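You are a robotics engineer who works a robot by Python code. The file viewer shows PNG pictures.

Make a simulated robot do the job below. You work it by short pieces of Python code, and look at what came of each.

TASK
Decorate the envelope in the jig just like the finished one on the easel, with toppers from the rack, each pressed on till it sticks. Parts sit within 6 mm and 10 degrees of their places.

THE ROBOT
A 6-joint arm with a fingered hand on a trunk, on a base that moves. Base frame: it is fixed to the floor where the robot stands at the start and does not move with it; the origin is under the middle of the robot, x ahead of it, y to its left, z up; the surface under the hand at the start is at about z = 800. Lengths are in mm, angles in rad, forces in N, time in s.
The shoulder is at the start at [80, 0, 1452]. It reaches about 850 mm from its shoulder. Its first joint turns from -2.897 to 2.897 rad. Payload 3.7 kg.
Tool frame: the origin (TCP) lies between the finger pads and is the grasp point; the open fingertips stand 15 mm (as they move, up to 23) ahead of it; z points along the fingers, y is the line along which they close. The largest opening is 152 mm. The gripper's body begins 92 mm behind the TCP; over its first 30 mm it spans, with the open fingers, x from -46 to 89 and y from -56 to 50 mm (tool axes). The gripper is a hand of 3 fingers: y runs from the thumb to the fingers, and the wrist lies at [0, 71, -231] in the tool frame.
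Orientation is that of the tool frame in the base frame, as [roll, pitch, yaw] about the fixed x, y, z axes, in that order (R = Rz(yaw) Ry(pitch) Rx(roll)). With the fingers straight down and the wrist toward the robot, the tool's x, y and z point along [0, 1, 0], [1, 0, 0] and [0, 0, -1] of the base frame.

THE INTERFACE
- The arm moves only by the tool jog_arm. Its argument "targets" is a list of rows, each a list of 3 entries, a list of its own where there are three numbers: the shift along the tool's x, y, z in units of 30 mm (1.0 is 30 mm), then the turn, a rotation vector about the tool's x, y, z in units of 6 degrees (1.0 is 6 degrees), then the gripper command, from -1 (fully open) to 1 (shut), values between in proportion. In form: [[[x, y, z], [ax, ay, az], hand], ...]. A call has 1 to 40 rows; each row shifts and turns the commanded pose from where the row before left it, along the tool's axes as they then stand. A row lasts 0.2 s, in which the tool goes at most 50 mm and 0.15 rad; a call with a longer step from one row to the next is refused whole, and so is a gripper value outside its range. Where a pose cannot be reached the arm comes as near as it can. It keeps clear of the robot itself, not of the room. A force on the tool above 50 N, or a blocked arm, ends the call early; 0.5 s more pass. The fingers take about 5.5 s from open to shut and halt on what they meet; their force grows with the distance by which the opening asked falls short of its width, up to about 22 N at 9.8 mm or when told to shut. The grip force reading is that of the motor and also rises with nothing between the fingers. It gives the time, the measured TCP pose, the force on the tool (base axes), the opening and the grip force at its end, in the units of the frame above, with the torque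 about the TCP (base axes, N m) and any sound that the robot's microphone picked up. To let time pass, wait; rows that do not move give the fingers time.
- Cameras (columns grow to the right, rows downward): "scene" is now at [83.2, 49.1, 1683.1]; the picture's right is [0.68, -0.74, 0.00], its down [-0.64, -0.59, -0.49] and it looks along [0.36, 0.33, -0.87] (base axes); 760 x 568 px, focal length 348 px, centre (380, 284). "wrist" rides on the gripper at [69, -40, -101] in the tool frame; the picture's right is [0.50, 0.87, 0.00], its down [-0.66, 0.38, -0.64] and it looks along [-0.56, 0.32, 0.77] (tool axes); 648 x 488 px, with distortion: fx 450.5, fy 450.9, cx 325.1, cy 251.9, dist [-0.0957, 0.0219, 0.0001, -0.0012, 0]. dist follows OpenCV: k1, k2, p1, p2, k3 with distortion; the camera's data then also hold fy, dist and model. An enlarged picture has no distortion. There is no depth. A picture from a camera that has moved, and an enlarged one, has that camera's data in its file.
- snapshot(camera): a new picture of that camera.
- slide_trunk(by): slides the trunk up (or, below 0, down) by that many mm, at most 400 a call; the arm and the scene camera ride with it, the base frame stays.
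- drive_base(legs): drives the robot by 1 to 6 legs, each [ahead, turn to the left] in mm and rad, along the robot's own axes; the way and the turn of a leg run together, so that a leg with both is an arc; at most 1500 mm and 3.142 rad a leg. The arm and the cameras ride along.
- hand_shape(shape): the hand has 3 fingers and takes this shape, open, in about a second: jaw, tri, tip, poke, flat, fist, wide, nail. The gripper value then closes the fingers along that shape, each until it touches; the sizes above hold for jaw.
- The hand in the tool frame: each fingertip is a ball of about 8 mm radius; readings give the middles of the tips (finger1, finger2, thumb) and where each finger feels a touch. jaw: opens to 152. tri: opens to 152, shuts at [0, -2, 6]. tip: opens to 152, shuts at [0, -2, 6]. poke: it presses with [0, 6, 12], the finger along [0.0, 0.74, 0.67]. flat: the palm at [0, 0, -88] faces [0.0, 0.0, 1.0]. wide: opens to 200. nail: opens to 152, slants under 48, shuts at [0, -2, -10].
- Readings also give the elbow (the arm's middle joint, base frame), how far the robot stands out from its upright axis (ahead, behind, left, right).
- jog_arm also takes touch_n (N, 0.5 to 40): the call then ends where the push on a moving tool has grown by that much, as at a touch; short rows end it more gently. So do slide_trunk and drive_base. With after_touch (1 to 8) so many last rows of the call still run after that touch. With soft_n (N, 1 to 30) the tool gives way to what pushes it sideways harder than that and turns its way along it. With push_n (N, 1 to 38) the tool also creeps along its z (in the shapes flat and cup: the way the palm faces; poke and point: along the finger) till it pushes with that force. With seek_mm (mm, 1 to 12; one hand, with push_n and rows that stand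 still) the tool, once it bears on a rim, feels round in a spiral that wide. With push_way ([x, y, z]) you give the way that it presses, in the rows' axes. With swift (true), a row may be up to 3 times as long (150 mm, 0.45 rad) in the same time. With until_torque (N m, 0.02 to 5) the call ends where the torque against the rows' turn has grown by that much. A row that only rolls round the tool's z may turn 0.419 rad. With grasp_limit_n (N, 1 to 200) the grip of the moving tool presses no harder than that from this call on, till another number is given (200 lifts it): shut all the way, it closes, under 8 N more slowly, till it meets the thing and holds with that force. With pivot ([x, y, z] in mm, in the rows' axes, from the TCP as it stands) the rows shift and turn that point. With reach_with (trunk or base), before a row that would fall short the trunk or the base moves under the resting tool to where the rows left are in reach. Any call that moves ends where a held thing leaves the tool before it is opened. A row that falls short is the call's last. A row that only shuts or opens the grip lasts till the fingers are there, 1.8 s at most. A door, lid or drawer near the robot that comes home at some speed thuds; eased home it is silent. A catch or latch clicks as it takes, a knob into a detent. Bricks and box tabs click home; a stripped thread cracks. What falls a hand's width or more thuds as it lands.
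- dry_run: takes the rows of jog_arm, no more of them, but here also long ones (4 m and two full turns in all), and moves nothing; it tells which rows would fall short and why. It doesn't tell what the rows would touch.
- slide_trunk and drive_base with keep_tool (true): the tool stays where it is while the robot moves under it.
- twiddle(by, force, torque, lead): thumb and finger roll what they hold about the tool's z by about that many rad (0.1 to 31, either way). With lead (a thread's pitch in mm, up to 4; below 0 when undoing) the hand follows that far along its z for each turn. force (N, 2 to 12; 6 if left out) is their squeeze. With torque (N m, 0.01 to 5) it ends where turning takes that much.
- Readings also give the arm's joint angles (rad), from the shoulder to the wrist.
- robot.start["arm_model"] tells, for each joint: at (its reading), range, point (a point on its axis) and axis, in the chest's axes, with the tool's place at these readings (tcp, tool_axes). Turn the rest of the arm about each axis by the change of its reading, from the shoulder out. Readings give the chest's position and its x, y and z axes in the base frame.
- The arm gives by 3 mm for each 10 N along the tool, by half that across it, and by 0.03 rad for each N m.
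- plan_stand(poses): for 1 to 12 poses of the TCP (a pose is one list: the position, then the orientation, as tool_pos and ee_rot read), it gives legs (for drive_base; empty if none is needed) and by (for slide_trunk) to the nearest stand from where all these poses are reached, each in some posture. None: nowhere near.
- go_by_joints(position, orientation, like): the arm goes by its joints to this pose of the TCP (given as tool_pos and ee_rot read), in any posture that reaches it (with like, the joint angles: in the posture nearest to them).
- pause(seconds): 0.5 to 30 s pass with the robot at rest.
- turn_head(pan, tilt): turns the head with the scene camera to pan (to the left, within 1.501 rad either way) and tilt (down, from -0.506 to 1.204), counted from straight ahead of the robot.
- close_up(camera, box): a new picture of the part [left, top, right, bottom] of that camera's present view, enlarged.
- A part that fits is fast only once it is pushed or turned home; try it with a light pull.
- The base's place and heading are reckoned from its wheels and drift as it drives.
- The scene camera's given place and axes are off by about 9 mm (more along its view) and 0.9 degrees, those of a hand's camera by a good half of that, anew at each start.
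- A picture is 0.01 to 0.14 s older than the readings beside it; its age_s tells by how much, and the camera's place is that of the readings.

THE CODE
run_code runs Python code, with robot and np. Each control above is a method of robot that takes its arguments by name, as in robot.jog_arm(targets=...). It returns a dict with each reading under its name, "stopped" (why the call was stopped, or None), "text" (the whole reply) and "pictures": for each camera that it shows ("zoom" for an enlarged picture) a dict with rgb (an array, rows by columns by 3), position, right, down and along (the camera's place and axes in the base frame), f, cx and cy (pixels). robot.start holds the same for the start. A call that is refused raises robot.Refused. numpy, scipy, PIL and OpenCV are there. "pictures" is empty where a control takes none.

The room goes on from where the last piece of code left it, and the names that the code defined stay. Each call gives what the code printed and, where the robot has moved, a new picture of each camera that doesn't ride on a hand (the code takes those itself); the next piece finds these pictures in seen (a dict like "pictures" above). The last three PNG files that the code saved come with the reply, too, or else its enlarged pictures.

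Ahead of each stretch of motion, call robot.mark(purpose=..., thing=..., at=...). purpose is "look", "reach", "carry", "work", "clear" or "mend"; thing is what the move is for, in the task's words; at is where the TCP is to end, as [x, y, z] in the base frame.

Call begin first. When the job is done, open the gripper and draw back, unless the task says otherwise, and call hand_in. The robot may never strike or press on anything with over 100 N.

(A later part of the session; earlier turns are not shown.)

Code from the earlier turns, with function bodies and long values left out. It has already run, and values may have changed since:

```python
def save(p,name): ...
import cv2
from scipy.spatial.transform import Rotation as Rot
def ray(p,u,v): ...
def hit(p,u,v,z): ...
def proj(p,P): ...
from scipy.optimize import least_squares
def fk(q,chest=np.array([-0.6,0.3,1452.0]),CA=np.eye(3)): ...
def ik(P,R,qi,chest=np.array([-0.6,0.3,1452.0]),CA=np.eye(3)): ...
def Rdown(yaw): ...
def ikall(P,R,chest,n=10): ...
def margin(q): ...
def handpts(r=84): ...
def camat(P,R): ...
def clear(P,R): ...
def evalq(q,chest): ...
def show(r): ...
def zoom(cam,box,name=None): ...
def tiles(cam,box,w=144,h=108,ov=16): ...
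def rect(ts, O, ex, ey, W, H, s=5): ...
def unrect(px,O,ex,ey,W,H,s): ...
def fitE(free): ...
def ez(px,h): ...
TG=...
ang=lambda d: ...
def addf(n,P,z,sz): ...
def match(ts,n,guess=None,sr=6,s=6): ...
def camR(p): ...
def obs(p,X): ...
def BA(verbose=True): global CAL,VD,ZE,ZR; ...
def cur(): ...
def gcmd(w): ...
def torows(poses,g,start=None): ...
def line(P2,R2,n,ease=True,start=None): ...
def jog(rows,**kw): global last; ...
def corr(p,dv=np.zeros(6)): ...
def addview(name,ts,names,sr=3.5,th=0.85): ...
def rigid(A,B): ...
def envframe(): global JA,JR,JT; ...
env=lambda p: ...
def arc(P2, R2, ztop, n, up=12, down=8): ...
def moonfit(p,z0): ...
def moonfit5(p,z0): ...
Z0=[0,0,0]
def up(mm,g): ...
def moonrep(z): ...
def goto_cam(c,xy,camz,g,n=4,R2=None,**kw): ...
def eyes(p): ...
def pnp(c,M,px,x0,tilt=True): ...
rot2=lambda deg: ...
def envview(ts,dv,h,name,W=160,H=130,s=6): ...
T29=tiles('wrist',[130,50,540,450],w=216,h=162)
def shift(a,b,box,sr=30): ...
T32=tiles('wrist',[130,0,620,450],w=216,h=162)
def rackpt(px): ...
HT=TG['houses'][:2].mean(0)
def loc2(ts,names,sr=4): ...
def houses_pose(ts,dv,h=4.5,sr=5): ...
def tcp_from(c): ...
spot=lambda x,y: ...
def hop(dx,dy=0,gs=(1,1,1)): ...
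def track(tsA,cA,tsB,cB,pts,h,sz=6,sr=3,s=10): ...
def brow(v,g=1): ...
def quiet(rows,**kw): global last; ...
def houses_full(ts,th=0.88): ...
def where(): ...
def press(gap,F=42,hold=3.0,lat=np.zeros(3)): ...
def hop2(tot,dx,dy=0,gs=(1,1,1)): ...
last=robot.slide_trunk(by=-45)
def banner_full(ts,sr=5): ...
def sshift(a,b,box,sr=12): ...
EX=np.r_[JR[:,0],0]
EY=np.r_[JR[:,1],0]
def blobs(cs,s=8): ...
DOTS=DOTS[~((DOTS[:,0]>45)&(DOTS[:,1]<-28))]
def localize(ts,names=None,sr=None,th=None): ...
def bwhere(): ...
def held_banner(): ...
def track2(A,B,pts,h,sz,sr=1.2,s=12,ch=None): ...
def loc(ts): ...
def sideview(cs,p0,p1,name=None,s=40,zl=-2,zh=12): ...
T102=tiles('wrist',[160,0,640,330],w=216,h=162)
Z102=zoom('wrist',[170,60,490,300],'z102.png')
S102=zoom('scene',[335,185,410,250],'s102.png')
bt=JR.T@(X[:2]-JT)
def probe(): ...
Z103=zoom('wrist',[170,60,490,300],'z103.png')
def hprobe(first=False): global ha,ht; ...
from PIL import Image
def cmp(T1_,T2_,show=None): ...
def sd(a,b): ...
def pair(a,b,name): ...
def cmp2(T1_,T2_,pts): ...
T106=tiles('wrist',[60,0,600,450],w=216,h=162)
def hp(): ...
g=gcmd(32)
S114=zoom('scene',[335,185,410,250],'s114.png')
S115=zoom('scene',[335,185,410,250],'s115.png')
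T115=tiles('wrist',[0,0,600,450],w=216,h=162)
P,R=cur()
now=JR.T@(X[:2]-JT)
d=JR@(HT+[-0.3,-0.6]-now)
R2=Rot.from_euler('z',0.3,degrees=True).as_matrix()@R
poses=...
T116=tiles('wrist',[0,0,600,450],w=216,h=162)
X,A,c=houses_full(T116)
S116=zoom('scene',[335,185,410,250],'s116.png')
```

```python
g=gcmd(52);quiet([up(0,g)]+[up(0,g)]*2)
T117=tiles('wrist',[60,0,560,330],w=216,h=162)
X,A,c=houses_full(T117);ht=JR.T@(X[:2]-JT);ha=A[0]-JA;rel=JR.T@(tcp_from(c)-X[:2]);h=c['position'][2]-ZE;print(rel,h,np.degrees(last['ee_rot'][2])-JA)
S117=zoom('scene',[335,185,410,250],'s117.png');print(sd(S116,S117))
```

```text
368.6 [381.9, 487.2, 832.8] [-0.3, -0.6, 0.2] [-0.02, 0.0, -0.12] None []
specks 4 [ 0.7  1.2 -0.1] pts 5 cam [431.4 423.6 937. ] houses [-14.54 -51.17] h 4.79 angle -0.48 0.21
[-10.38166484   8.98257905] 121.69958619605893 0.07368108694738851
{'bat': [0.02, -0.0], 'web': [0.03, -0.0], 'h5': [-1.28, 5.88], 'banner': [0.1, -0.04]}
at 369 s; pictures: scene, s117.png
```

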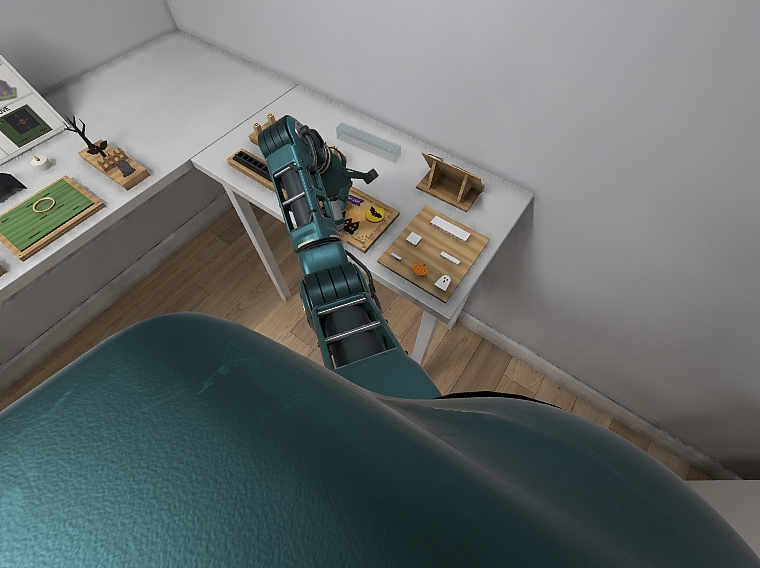

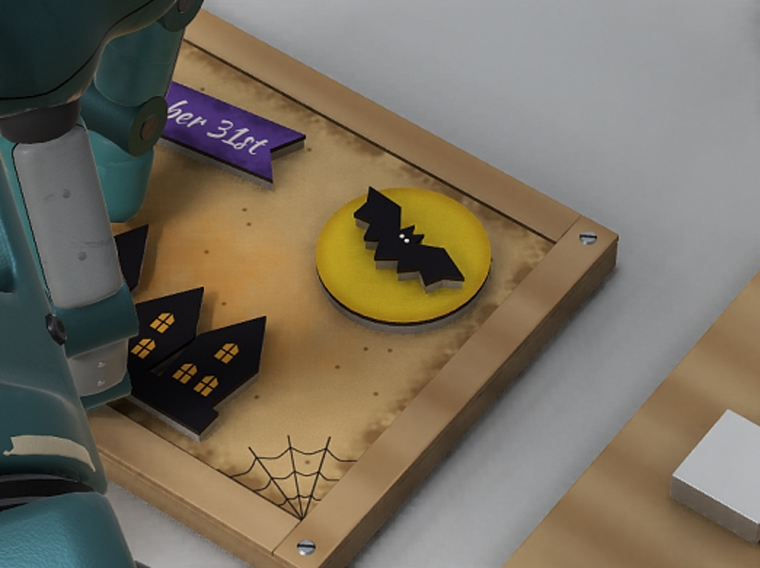

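```python
w=env(ht+[-10.4,14]);robot.mark(purpose='mend',thing='nudge the houses topper into line',at=[round(w[0]),round(w[1]),831])
Ru=cur()[1];S108=S117
quiet([brow(EY*1.2+[0,0,-1.0],g),brow(EY*1.6+[0,0,-0.8],g),brow(EY*1.0,g)]+[brow(Z0,g)]*3)
rel,h,e,T118,S118=hp()
for i in range(5):
    if np.linalg.norm(e['h5'])>1.2 or -np.dot(last['mean force'],EY)>0.6: break
    st=float(np.clip(13.7-rel[1],0.35,1.0))
    quiet([brow(EY*st/2,g)]*2+[brow(Z0,g)]*4)
    rel,h,e,T118,S118=hp()
save(S118,'s118.png')
```

```text
369.9 [384.7, 487.7, 831.3] [-0.1, -0.1, 0.7] [0.28, 0.29, 0.04] None []
specks 4 [-0.1 -0.4 -0.3] pts 5 cam [434.1 424.3 934.7] houses [-14.65 -51.21] h 4.59 angle -0.58 0.18
   rel [-10.6  11.8] h 119.4 {'bat': [0.02, -0.0], 'web': [0.01, -0.0], 'h5': [0.02, 0.01], 'banner': [0.07, -0.04]} None
371.2 [386.8, 488.5, 829.1] [-0.2, 1.1, -0.4] [0.16, 0.08, -0.12] None []
specks 4 [-0.  -0.1  0.6] pts 5 cam [434.9 425.  934.6] houses [-14.57 -51.23] h 4.71 angle -0.54 0.19
   rel [-11.3  12.6] h 119.3 {'bat': [0.04, -0.01], 'web': [0.02, -0.01], 'h5': [0.03, 0.01], 'banner': [0.09, -0.07]} None
372.5 [386.9, 487.8, 831.8] [0.1, -0.1, -0.1] [0.03, -0.17, 0.09] None []
specks 4 [ 0.9  0.6 -0.3] pts 5 cam [436.7 425.1 935.4] houses [-14.43 -50.41] h 4.82 angle -0.12 0.24
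   rel [-11.3  13.7] h 120.1 {'bat': [0.03, -0.03], 'web': [0.02, -0.03], 'h5': [2.85, -2.75], 'banner': [0.09, -0.1]} None
at 373 s; pictures: scene, s118.png
```

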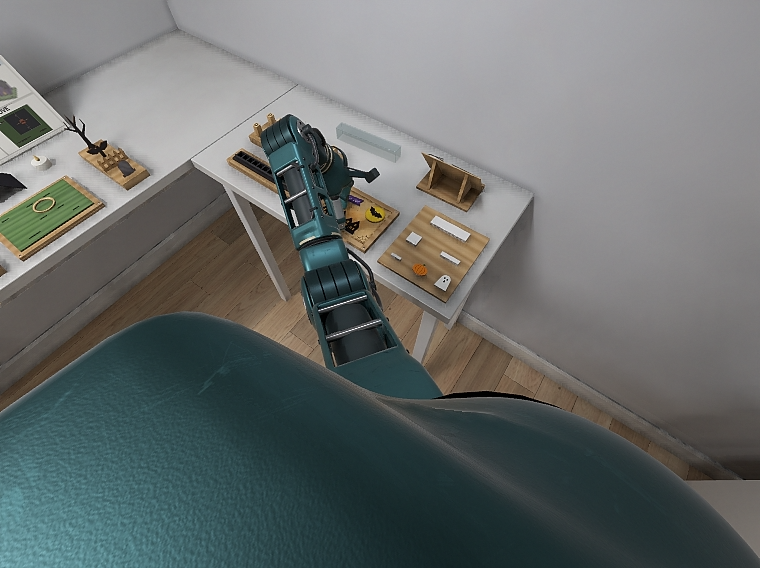

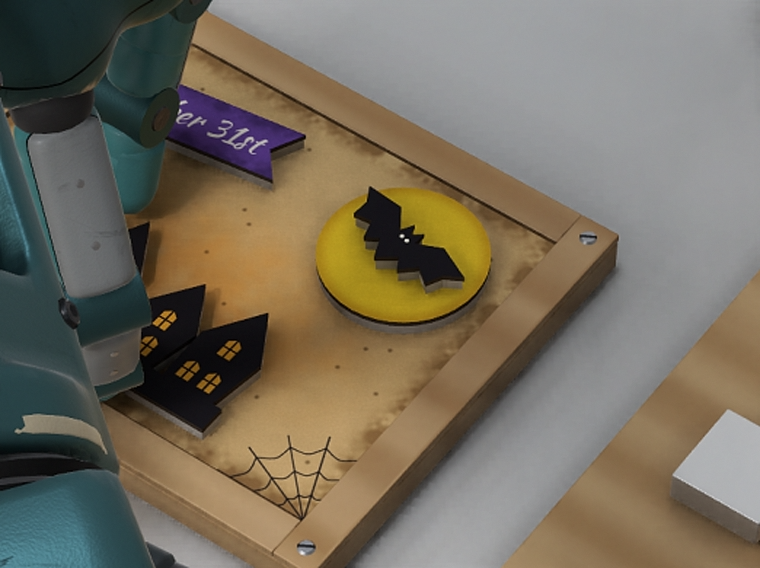

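```python
X,A,c=houses_full(T118);ht=JR.T@(X[:2]-JT);ha=A[0]-JA;h0=c['position'][2]-ZE;print(TG['houses']-HT)
want=env(ht+rot2(ha)@np.array([-0.8,17.5]));d=np.r_[want-tcp_from(c),0];print(d,h0)
robot.mark(purpose='work',thing='press the houses topper on',at=[round(want[0]),round(want[1]),832])
Ru=cur()[1];b_=-EY*3.0
quiet([brow(b_*0.7,gcmd(56)),brow(b_*0.3+[0,0,3],gcmd(56)),brow((d-b_)*0.15+[0,0,127.2-h0-3],gcmd(56)),brow((d-b_)*0.5,gcmd(34)),brow((d-b_)*0.35,gcmd(16)),up(0,1)],grasp_limit_n=15)
T119=tiles('wrist',[60,0,600,450],w=216,h=162);X,A,c=houses_full(T119);rel=JR.T@(tcp_from(c)-X[:2]);h=c['position'][2]-ZE;print(rel,h,last['grip_width'],last['fingertips'])
S119=zoom('scene',[335,185,410,250],'s119.png');print(sd(S118,S119))
```

```text
specks 4 [ 0.9  0.6 -0.3] pts 5 cam [436.7 425.1 935.4] houses [-14.43 -50.41] h 4.82 angle -0.12 0.24
[[-52.09735558   0.        ]
 [ 52.09735558   0.        ]
 [-43.9637173   35.05878572]
 [-18.44092129  42.21077801]
 [ -1.75293929  46.13736201]
 [ 22.92844586  38.14395887]
 [ 42.14066044  40.10725087]]
[ 5.27182296 -9.88119976  0.        ] 120.07962485163546
375.3 [393.0, 478.0, 838.0] [-0.2, 0.3, 0.1] None None []
specks 9 [ 1.1  0.1 -0.5] pts 2 cam [442.4 415.1 942.3] houses [-14.48 -50.45] h 4.66 angle -0.14 0.0
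[-0.49775337 17.85997461] 127.0212772079434 0.2 [[8.6, 3.9, 7.2], [-7.6, 3.9, 8.1], [0.0, -8.0, 8.3]]
{'bat': [0.03, -0.06], 'web': [-0.01, 0.01], 'h5': [0.05, 0.06], 'banner': [0.08, 0.0]}
at 375 s; pictures: scene, s119.png
```

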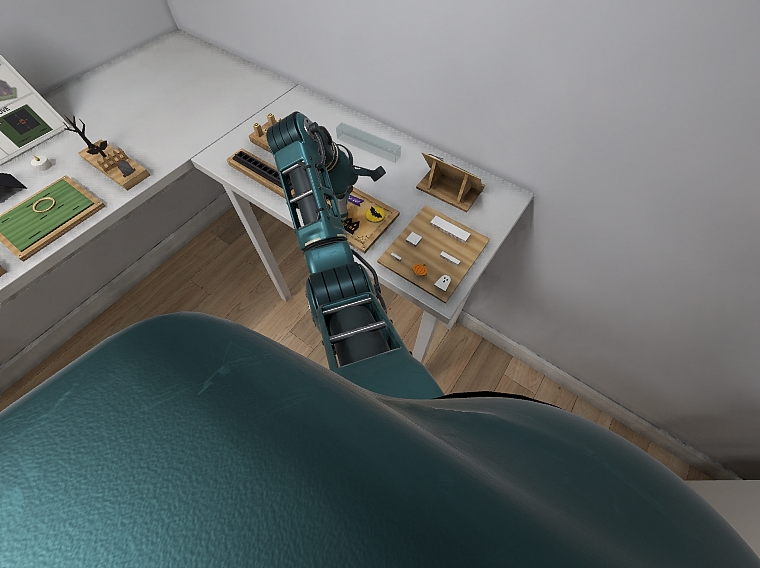

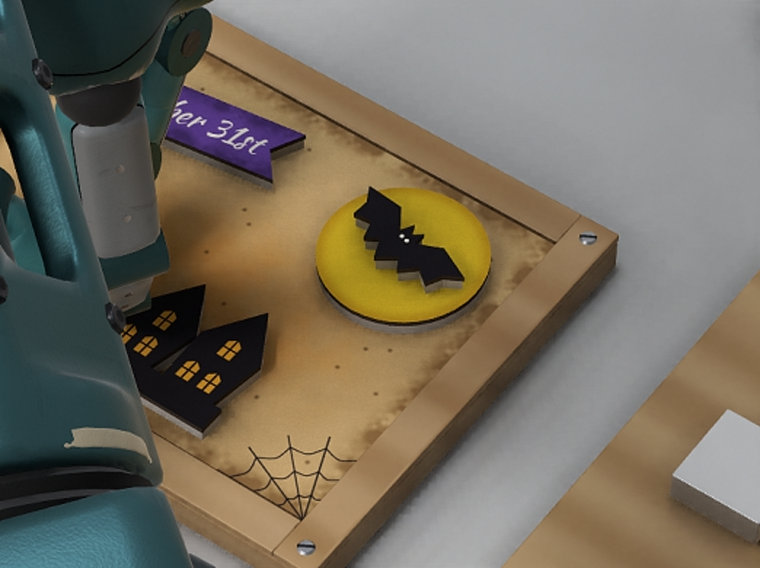

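```python
Ru=cur()[1];P=cur()[0];rad=P[:2]-[80,0];rad/=np.linalg.norm(rad);step=np.r_[-0.16*rad,-1];gap=h-122.0
ks=[0.5,0.5,0.5,0.5,0.6,0.7,0.9,1.3,2,3,3.5,3.5,2.7,1.5];tot=step*sum(ks)
quiet([brow([0,0,-gap*0.55]),brow([0,0,-gap*0.45])]+[brow(step*k) for k in ks]+[brow(Z0)]*18);print(last.get('touch'),last['wrist_torque'])
assert last['stopped'] is None
w=env(ht+[-1.75,12]);robot.mark(purpose='work',thing='check that the houses topper sticks',at=[round(w[0]),round(w[1]),831])
g=gcmd(64)
quiet(hop2(tot,-1.75-rel[0],12.3-rel[1],(gcmd(20),gcmd(40),gcmd(56)))+[up(0,g)])
T120=tiles('wrist',[60,0,560,330],w=216,h=162);X,A,c=houses_full(T120);rel=JR.T@(tcp_from(c)-X[:2]);h=c['position'][2]-ZE;print(rel,h,last['grip_width'],last['fingertips'])
S120=zoom('scene',[335,185,410,250],'s120.png');print(sd(S119,S120));Z120=zoom('wrist',[100,0,560,345],'z120.png')
```

```text
382.4 [390.9, 478.2, 831.2] [0.9, 1.2, 31.3] [0.22, 1.06, 31.34] None []
[None, [-2.2, 3.2, 10.1], [1.4, -4.2, 9.4]] [0.0, -0.01, -0.02]
385.1 [386.9, 478.5, 838.5] [0.3, -0.8, 0.6] None None []
specks 6 [ 1.1  0.6 -1.7] pts 5 cam [435.7 415.8 942.4] houses [-14.53 -50.52] h 4.42 angle -0.09 0.36
[-2.14249789 11.54902273] 127.14233793886626 62.6 [[34.7, 20.1, 6.6], [-34.5, 19.3, 6.8], [0.1, -39.6, 6.3]]
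{'bat': [0.04, 0.06], 'web': [0.04, -0.07], 'h5': [0.45, -0.33], 'banner': [0.44, -0.12]}
at 385 s; pictures: scene, s120.png, z120.png
```

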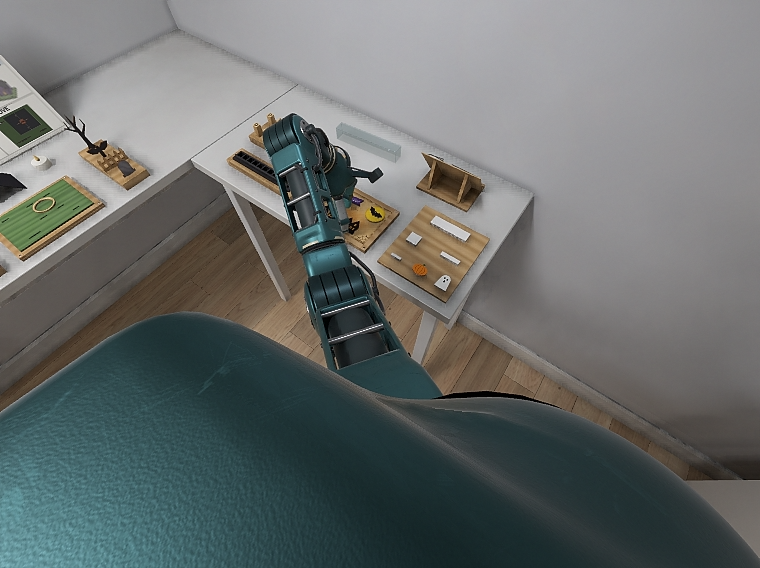

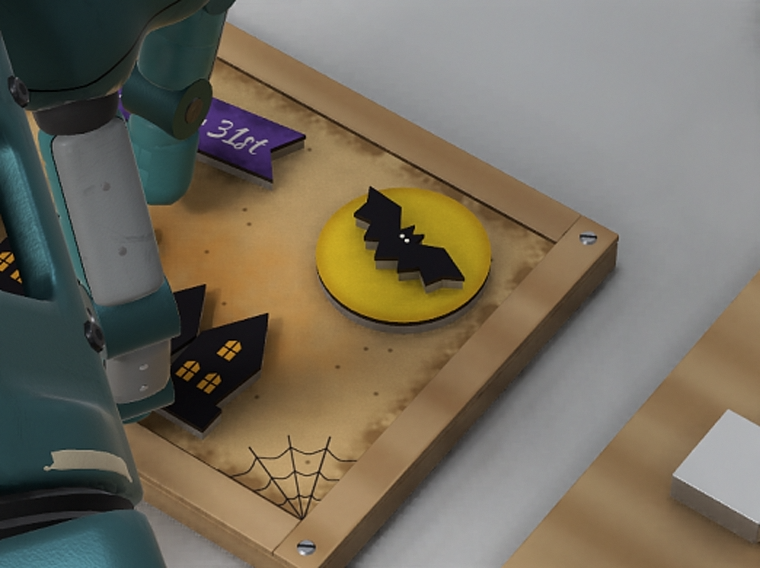

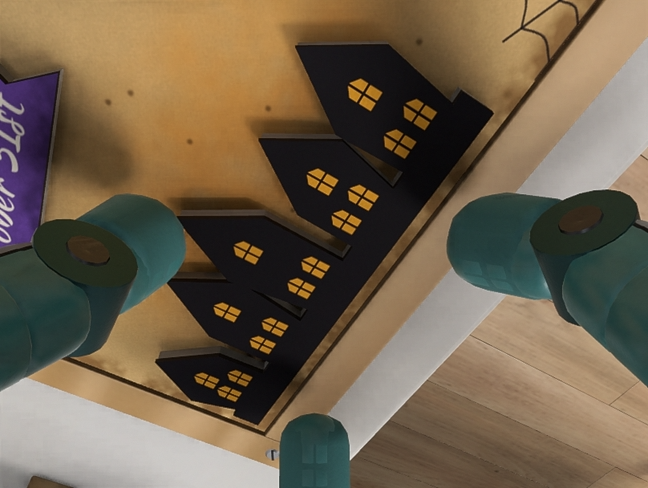

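```python
bx2=dict(bat=(375,200,468,298),web=(240,440,345,505),h5=(195,335,250,398),banner=(235,125,300,178))
S108=S120;Ru=cur()[1];dz=120.1-h
quiet([brow(EY*0.8+[0,0,dz*0.45],g),brow([0,0,dz*0.4],g),brow([0,0,dz*0.15],g),brow(-EY*0.5,g),brow(-EY*0.5,g)]+[brow(Z0,g)]*2)
rel,h,e,T121,S121=hp()
for i in range(8):
    if np.linalg.norm(e['h5'])>1.2 or np.dot(last['mean force'],EY)>0.9: break
    st=float(np.clip(rel[1]-10.6,0.35,1.0))
    quiet([brow(-EY*st/2,g)]*2+[brow(Z0,g)]*3)
    rel,h,e,T121,S121=hp()
save(S121,'s121.png');Z121=zoom('wrist',[100,0,560,345],'z121.png')
```

```text
386.6 [385.4, 477.8, 830.9] [-0.2, -0.4, -0.5] [-0.44, 0.19, 0.05] None []
specks 5 [-0.   0.9 -1. ] pts 5 cam [435.6 414.2 935.3] houses [-14.44 -50.42] h 4.78 angle -0.12 0.11
   rel [-0.7 11.2] h 120.1 {'bat': [-0.01, 0.04], 'web': [0.04, 0.02], 'h5': [0.1, 0.0], 'banner': [0.02, 0.01]} None
387.7 [385.4, 478.2, 830.5] [-0.9, 0.1, 0.1] [0.39, -0.34, -0.09] None []
specks 5 [ 0.   0.9 -1. ] pts 5 cam [435.7 414.6 935. ] houses [-14.41 -50.42] h 4.8 angle -0.11 0.12
   rel [-1.1 11.3] h 119.7 {'bat': [0.01, 0.01], 'web': [0.05, 0.01], 'h5': [0.11, 0.0], 'banner': [0.03, 0.01]} None
388.8 [385.4, 478.2, 830.5] [0.2, -0.4, -0.2] [-0.15, 0.19, -0.12] None []
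specks 5 [ 0.   0.9 -1. ] pts 5 cam [435.7 414.5 935. ] houses [-14.43 -50.42] h 4.8 angle -0.12 0.1
   rel [-1.  11.3] h 119.7 {'bat': [-0.0, 0.01], 'web': [0.05, 0.01], 'h5': [0.11, 0.0], 'banner': [0.02, 0.0]} None
390.1 [385.0, 477.8, 829.6] [-0.7, 0.0, 0.2] [0.71, -0.38, -0.05] None []
specks 5 [ 0.3 -0.2 -2.2] pts 5 cam [434.5 414.7 934.3] houses [-14.53 -50.44] h 4.58 angle -0.16 0.18
   rel [-1.3 10.1] h 119.0 {'bat': [-1.87, 1.31], 'web': [-1.75, 1.34], 'h5': [-1.61, 1.5], 'banner': [-1.66, 1.36]} None
at 390 s; pictures: scene, s121.png, z121.png
```

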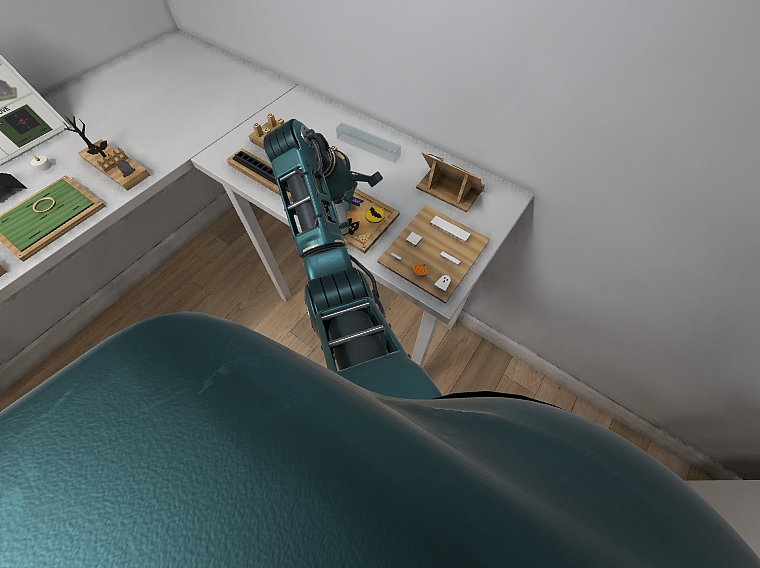

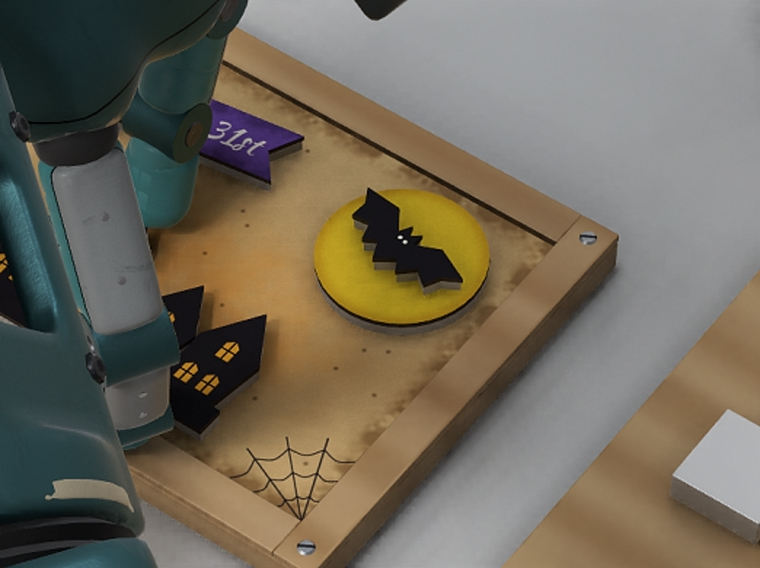

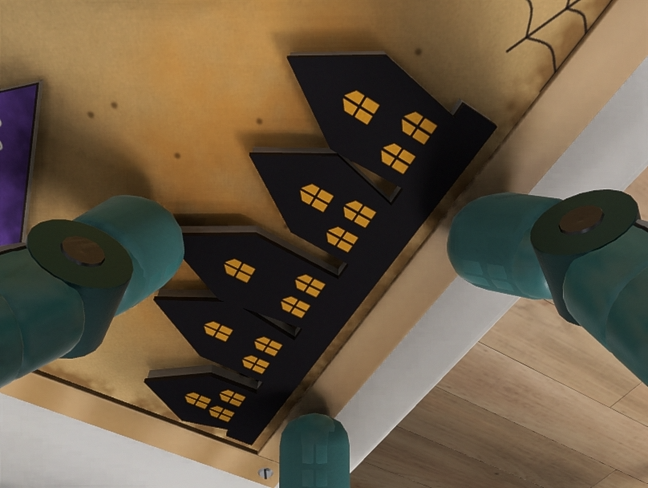

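```python
P,R=cur();Ru=R
goal=P+np.array([-95,75,130.])
poses=[(P+EY*1.5,R),(P+EY*3+[0,0,0.7],R),(P+EY*3+[0,0,6],R),(P+EY*2+[0,0,17],R)]
st_=poses[-1][0]
for a,b in [(0.05,0.16),(0.16,0.35),(0.33,0.54),(0.53,0.71),(0.72,0.85),(0.87,0.94),(0.96,0.985),(1,1)]:
    poses.append((st_+(goal-st_)*[a,a,b],R))
gs=[gcmd(70)]*3+[gcmd(80)]+[-1.0]*8
rows=torows(poses,gs);t_=robot.dry_run(targets=rows)['text'];print(t_)
if 'every row' in t_:
    robot.mark(purpose='clear',thing='decorated envelope',at=goal.round(0).tolist())
    jog(rows+[up(0,-1)])
    SF=zoom('scene',[300,175,420,265],'sf.png');SF2=zoom('scene',[335,185,410,250]);print(sd(S121,SF2))
    WF=robot.snapshot(camera='wrist')['pictures']['wrist'];save(WF,'wf.png')
```

```text
every row is in reach
fingertips at the last pose, as now bent (base frame): [[274.0, 515.0, 955.0], [264.0, 584.0, 955.0], [329.0, 558.0, 955.0]]
t: 392.9
tool_pos: [288.7, 552.2, 960.4]
ee_rot: [-3.14, -0.002, -1.428]
wrist_force: [0.6, -0.1, 0.7]
wrist_torque: [0.02, -0.02, -0.02]
grip_width: 149.2
finger_force: 0.1
fingertips: [[72.4, 41.4, 6.3], [-73.0, 42.1, 6.0], [0.1, -84.3, 5.3]]
joint angles: [-1.319, 1.101, 0.0, 1.042, -0.653, -1.78, -2.225]
joints allow a turn about the tool's z of: [0.698, -0.873]
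chest position: [0.4, 0.1, 1203.2]
--
{'bat': [0.13, -0.15], 'web': [-0.0, -0.02], 'h5': [-0.03, 0.0], 'banner': [0.15, -0.06]}
at 393 s; pictures: scene, sf.png, wf.png
```

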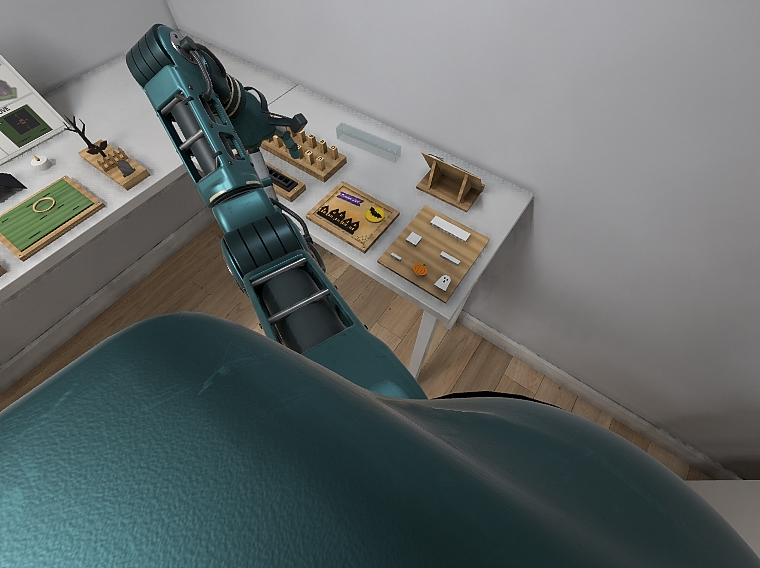

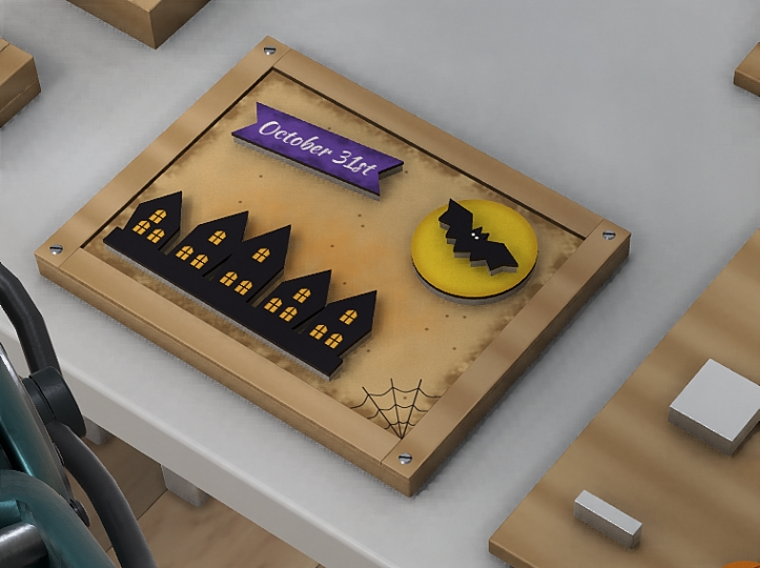

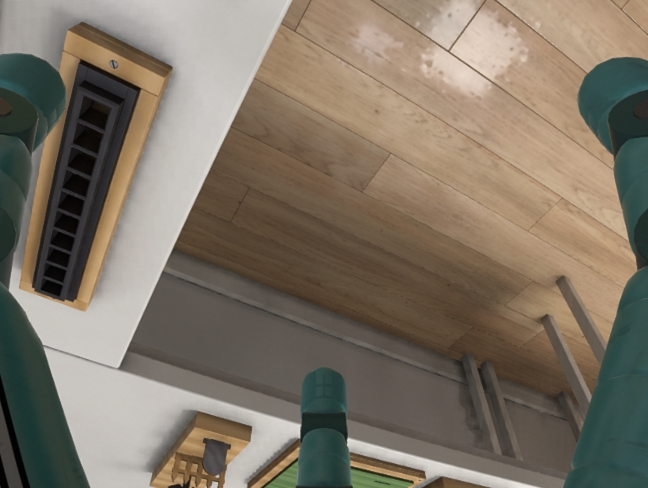

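```python
bb=dict(tail=(272,122,312,160),bat=(375,200,468,298),moon_low=(340,290,460,335),env_corner=(500,225,540,262),env_top=(345,145,395,172))
for k,v in bb.items(): print(k,sshift(S102,SF2,v,12).round(2))
# final plan view from the scene camera, registered on the envelope's specks
TS=tiles('scene',[303,180,405,255],w=60,h=45,ov=8)
s=7
def plan(dz,off=np.zeros(3)): return rect(TS,np.r_[JT,ZE+dz]+off,EX,EY,200,170,s)
im0=plan(0);Image.fromarray(im0).save('p1.png')
pair(S102,SF2,'p2.png')
```

```text
tail [-1.2   0.14]
bat [-0.59  0.21]
moon_low [-0.52  0.18]
env_corner [-0.07 -0.01]
env_top [ 0.12 -0.09]
at 393 s; pictures: p1.png, p2.png
```

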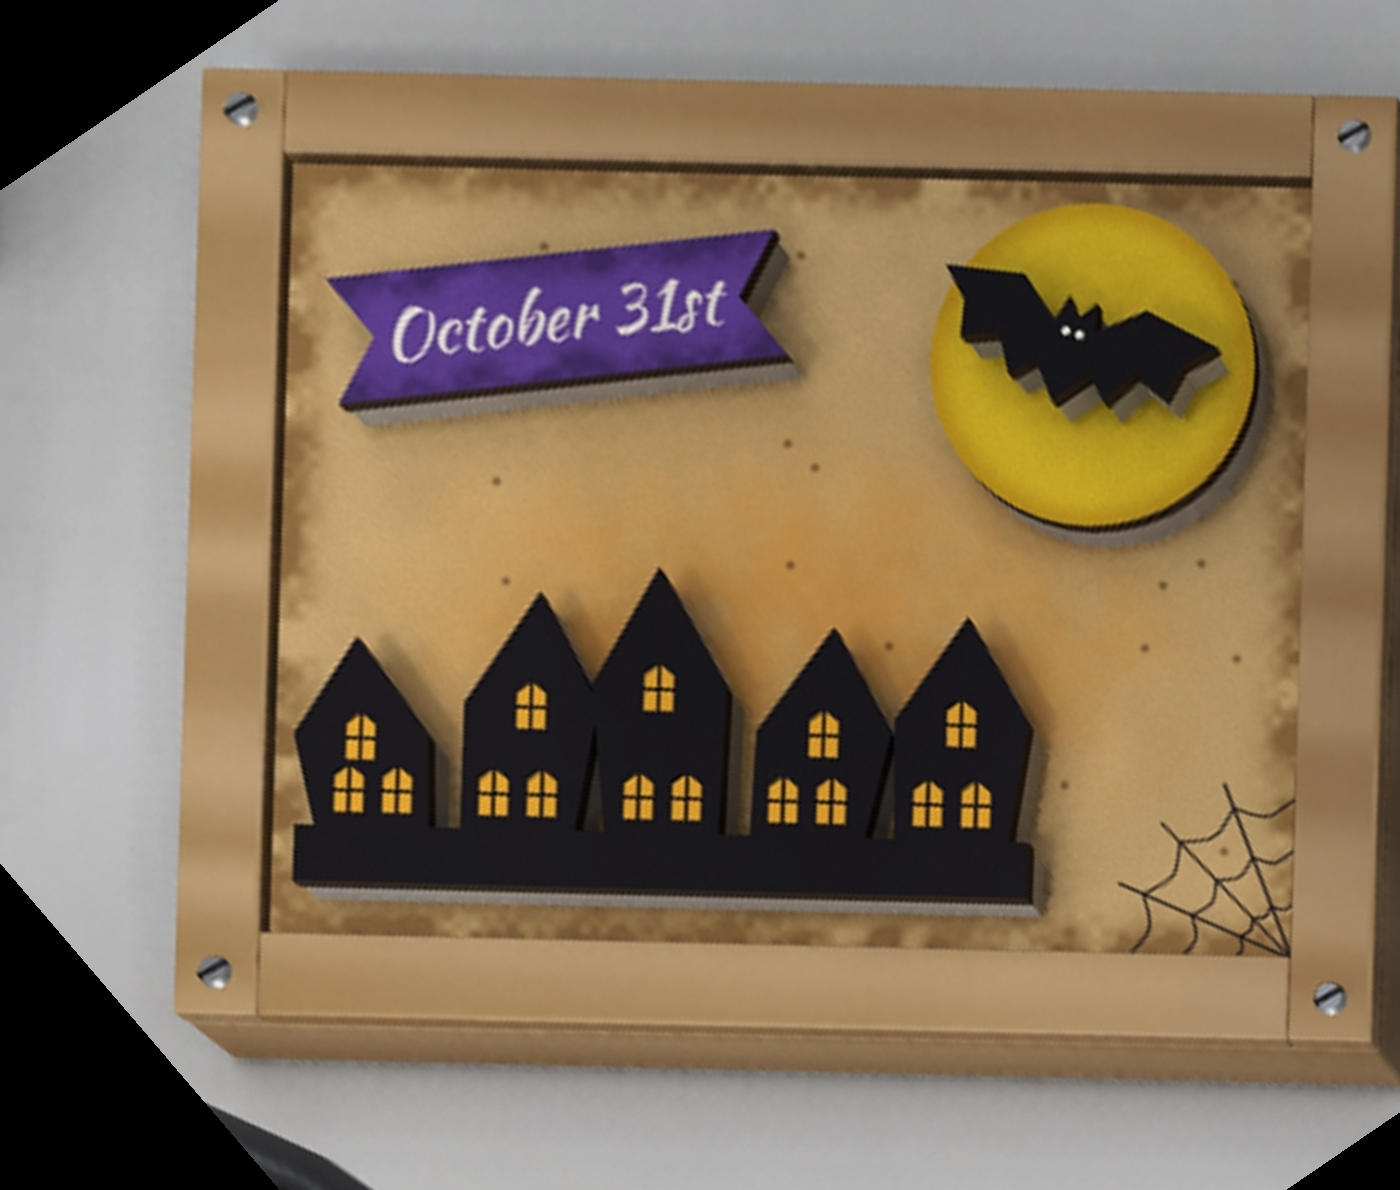

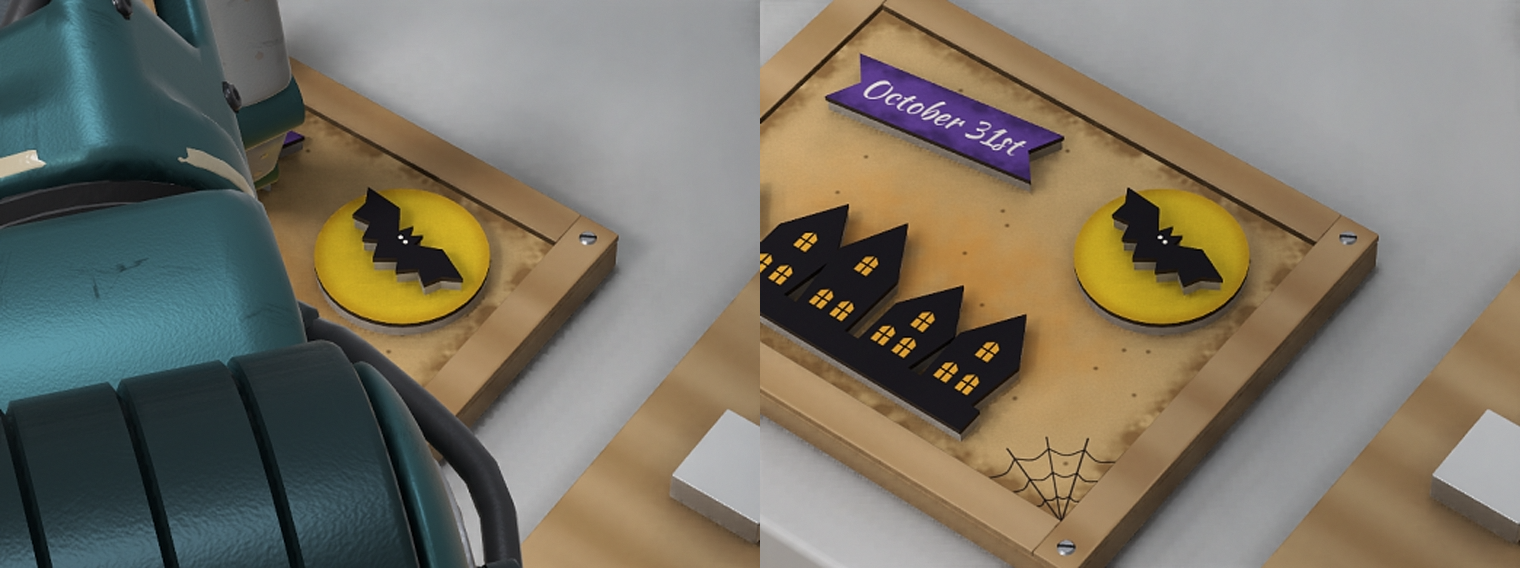

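```python
pts=dict(b0=(bt+[2,-2],4.7,7,5),b1=(bt+[14,0],4.7,7,5),b2=(bt+[30,-2],4.7,4,5))
cmp2(T119,T102,pts);cmp2(T106,T102,pts)
# bat relative to the moon's rim, before and after its pull check
def rimfit(im):
    a=im.astype(float);m=((a[...,1]-a[...,2])/(a[...,1]+10)>0.68)&(a[...,0]>a[...,1]);dark=a.sum(2)<110;teal=a[...,1]>a[...,0]*1.15
    P_=[]
    for th in np.radians(np.arange(0,360,2)):
        rr=np.arange(195,260);x=(330+rr*np.cos(th)).astype(int);y=(290+rr*np.sin(th)).astype(int);k=m[y,x]
        if k[:6].all() and not teal[y,x].any(): j=np.argmin(k);P_.append((x[j],y[j]))
    P_=np.array(P_,float);s_=least_squares(lambda q:np.hypot(*(P_-q[:2]).T)-q[2],[330,290,222],loss='cauchy');return s_.x,len(P_)
for T_ in (T29,T32):
    dv,k=localize(T_);im=rect([corr(t,dv) for t in T_],np.r_[env(np.array([44,26.])),ZE+9.4],EX,EY,60,60,10);q,n=rimfit(im)
    yy,xx=np.nonzero(im[270:320,265:330].min(2)>90);cam=JR.T@(corr(T_[0],dv)['position'][:2]-JT)-[44,26];H=corr(T_[0],dv)['position'][2]-ZE
    mc=np.array([q[0]-300,300-q[1]])/10;mc=cam+(mc-cam)*(H-4.7)/(H-9.4);ey_=np.array([xx.mean()+265-300,300-yy.mean()-270])/10
    print('moon',(mc+[44,26]).round(2),n,'eyes-moon',(ey_-mc).round(2))
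# final places from the scene plan view: registered on specks, with parallax for height
sp=np.array([(544,246),(801,255),(787,443),(815,467),(496,481),(505,581),(790,565),(889,646),(1163,585),(1201,563),(1145,648),(1237,659),(1065,785),(1224,851)],float)
mm=lambda p:(np.atleast_2d(np.array(p,float))-[700,595])/7*[1,-1]
a=mm(sp);M0=cv2.getAffineTransform(mm([(293,165),(1312,187),(1292,958)]).astype(np.float32),np.float32([(-73,55.5),(73,55.5),(73,-55.5)]))
b=a@M0[:,:2].T+M0[:,2];j=np.linalg.norm(b[:,None]-DOTS[None],axis=2).argmin(1);ok=np.linalg.norm(b-DOTS[j],axis=1)<2
M=np.linalg.lstsq(np.c_[a,np.ones(len(a))][ok],DOTS[j][ok],rcond=None)[0];print(ok.sum(),np.abs(np.c_[a,np.ones(len(a))][ok]@M-DOTS[j][ok]).max().round(2))
C=np.array(TS[0]['position']);ce=JR.T@(C[:2]-JT);H=C[2]-ZE
def fin(p,h): q=ce+(mm(p)-ce)*(H-h)/H;return np.c_[q,np.ones(len(q))]@M
B=fin([(327,279),(777,230),(790,358),(340,406)],4.6);Hs=fin([(293,881),(1031,898)],4.6);Mo=fin([(1093,364)],4.6);Bt=fin([(946,264),(1219,349),(1073,332)],9.2)
print('banner',(B.mean(0)-TG['banner'].mean(0)).round(1),round(ang(B[1]-B[0])-ang(TG['banner'][1]-TG['banner'][0]),1))
print('houses',(Hs.mean(0)-TG['houses'][:2].mean(0)).round(1),round(ang(Hs[1]-Hs[0]),1))
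print('moon',(Mo[0]-TG['moon'][0]).round(1));print('bat',(Bt[2]-TG['bat'][3]).round(1),round(ang(Bt[1]-Bt[0])-ang(TG['bat'][1]-TG['bat'][0]),1))
SG=zoom('scene',[250,105,530,315],'sg.png')
```

```text
specks 9; specks 11; 
   b0 0.95 0.0 0.2
   b1 0.99 0.0 0.2
   b2 0.86 1.0 -0.1
specks 9; specks 11; 
   b0 0.94 0.0 0.2
   b1 0.99 0.0 0.2
   b2 0.87 1.0 -0.1
moon [44.08 26.13] 110 eyes-moon [-0.54  0.84]
moon [44.23 25.9 ] 92 eyes-moon [-0.51  0.79]
13 0.13
banner [-1.2 -0.6] -0.3
houses [-0.3  0.8] 0.1
moon [1.2 0.9]
bat [-0.   0.7] -1.1
at 393 s; pictures: sg.png
```

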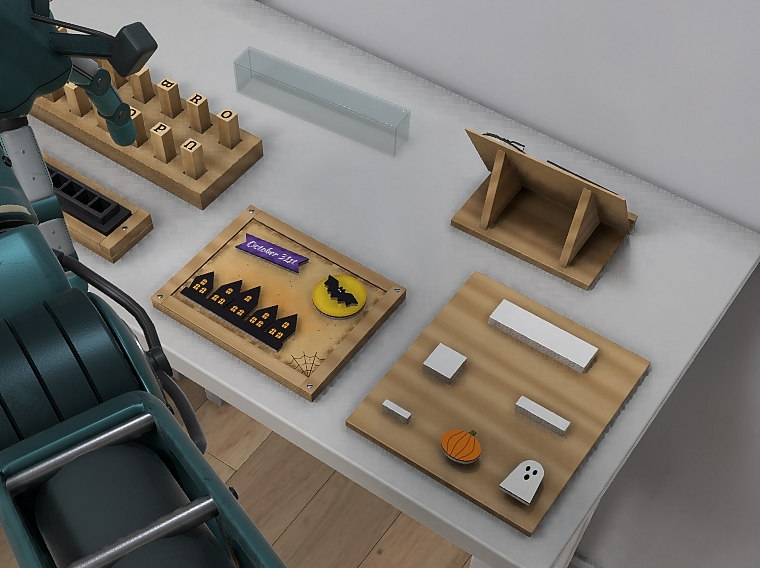

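```python
for nm in ('SH','SB','S111','SF2'):
    S_=globals()[nm];print(nm,{k:sshift(S102,S_,v,8).round(2).tolist() for k,v in dict(tip=(290,132,305,147),tip2=(286,135,304,156),speck=(304,148,313,156),bat=(375,200,468,298),edge=(330,138,385,165)).items()})
def crop(p,box,k=10): return np.asarray(Image.fromarray(np.asarray(p['rgb']).astype(np.uint8)).crop(box).resize(((box[2]-box[0])*k,(box[3]-box[1])*k),Image.BICUBIC))
Image.fromarray(np.hstack([crop(p,(270,115,330,175)) for p in (S102,SF2)])).save('p1.png')
pair(Z102,Z103,'p2.png')
def loc_b(T_,hb):
    dv,k=localize(T_);cs=[corr(t,dv) for t in T_];return cs,k
ref,_=loc_b(T102,0)
for nm in ('T101','T106','T119','T120','TB'):
    cs,k=loc_b(globals()[nm],0);out=[]
    for hb in (4.5,4.7,5.0):
        s=20;O=np.r_[env(bt+[14,0]),ZE+hb];a=rect(ref,O,EX,EY,14,8,s);b=rect(cs,O,EX,EY,17,11,s)
        f=lambda a:cv2.GaussianBlur(a[...,1].astype(np.float32),(0,0),2);cc=cv2.matchTemplate(f(b),f(a),cv2.TM_CCOEFF_NORMED);j,i=np.unravel_index(cc.argmax(),cc.shape);out.append((round(i/s-1.5,2),round(1.5-j/s,2),round(float(cc.max()),2)))
    print(nm,k,(JR.T@(cs[0]['position'][:2]-JT)).round(1),np.array(out).tolist())
cs,_=loc_b(T119,0)
Image.fromarray(np.hstack([rect(c_,np.r_[env(np.array([-5,30.])),ZE],EX,EY,44,44,16) for c_ in (ref,cs)])).save('p3.png')
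```

```text
SH {'tip': [1.62, -2.0], 'tip2': [-7.51, 2.12], 'speck': [1.86, -1.95], 'bat': [1.6, -1.6], 'edge': [-0.35, -0.87]}
SB {'tip': [1.5, -1.69], 'tip2': [1.65, -2.05], 'speck': [1.71, -1.96], 'bat': [1.45, -1.76], 'edge': [-0.38, -0.85]}
S111 {'tip': [1.49, -1.7], 'tip2': [-7.52, 2.04], 'speck': [1.76, -1.94], 'bat': [1.46, -1.75], 'edge': [-0.39, -0.85]}
SF2 {'tip': [-0.62, 0.22], 'tip2': [-0.52, 0.25], 'speck': [-0.39, -0.04], 'bat': [-0.59, 0.21], 'edge': [-1.22, -0.86]}
T101 11 [33.7 71.1] [[0.0, 0.0, 0.99], [0.0, 0.0, 0.99], [0.0, 0.0, 0.99]]
T106 9 [55.  6.] [[-0.05, 0.25, 1.0], [0.0, 0.15, 1.0], [0.05, 0.0, 1.0]]
T119 9 [55.2  7.5] [[-0.05, 0.25, 1.0], [0.0, 0.2, 0.99], [0.05, 0.0, 1.0]]
T120 6 [53.6  1. ] [[-0.05, 0.25, 0.99], [0.0, 0.1, 0.98], [0.05, -0.05, 0.99]]
TB 4 [44.5 -0.1] [[0.05, 0.25, 0.98], [0.05, 0.15, 0.98], [0.1, -0.05, 0.98]]
at 393 s; pictures: p1.png, p2.png, p3.png
```

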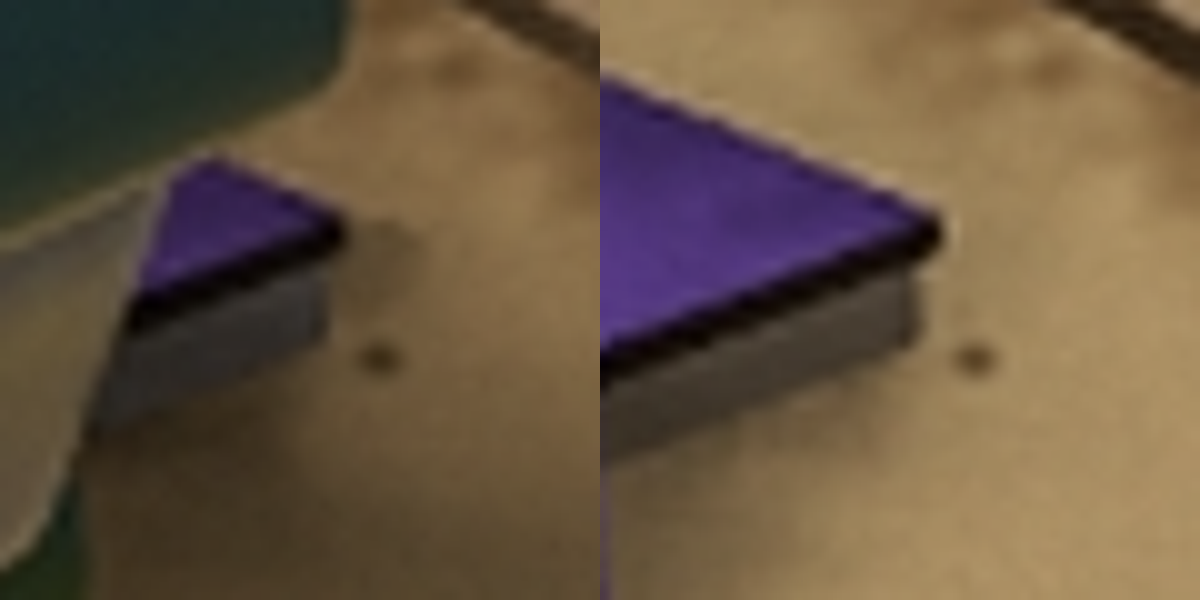

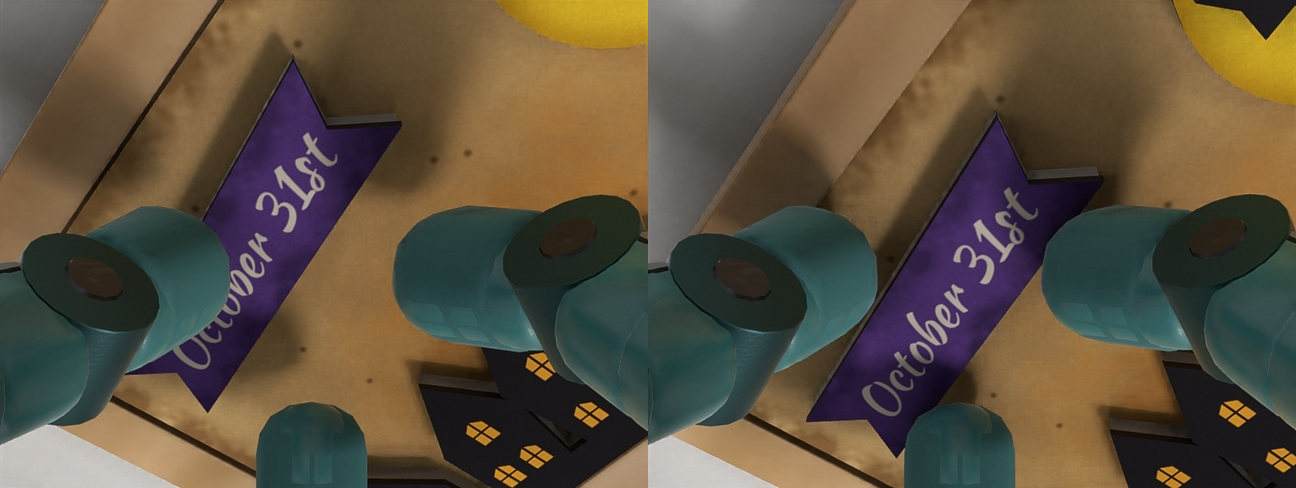

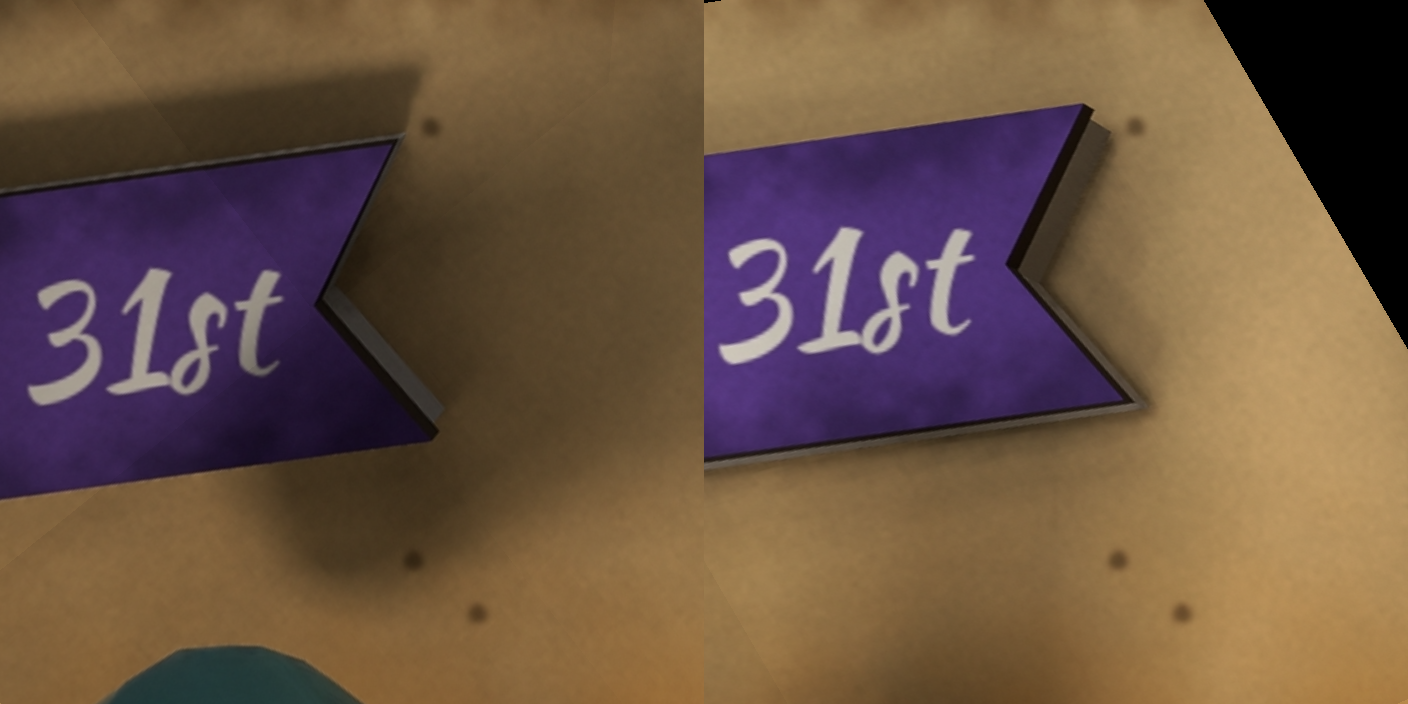

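Request:
hand_in()

```text
Handed in.
```

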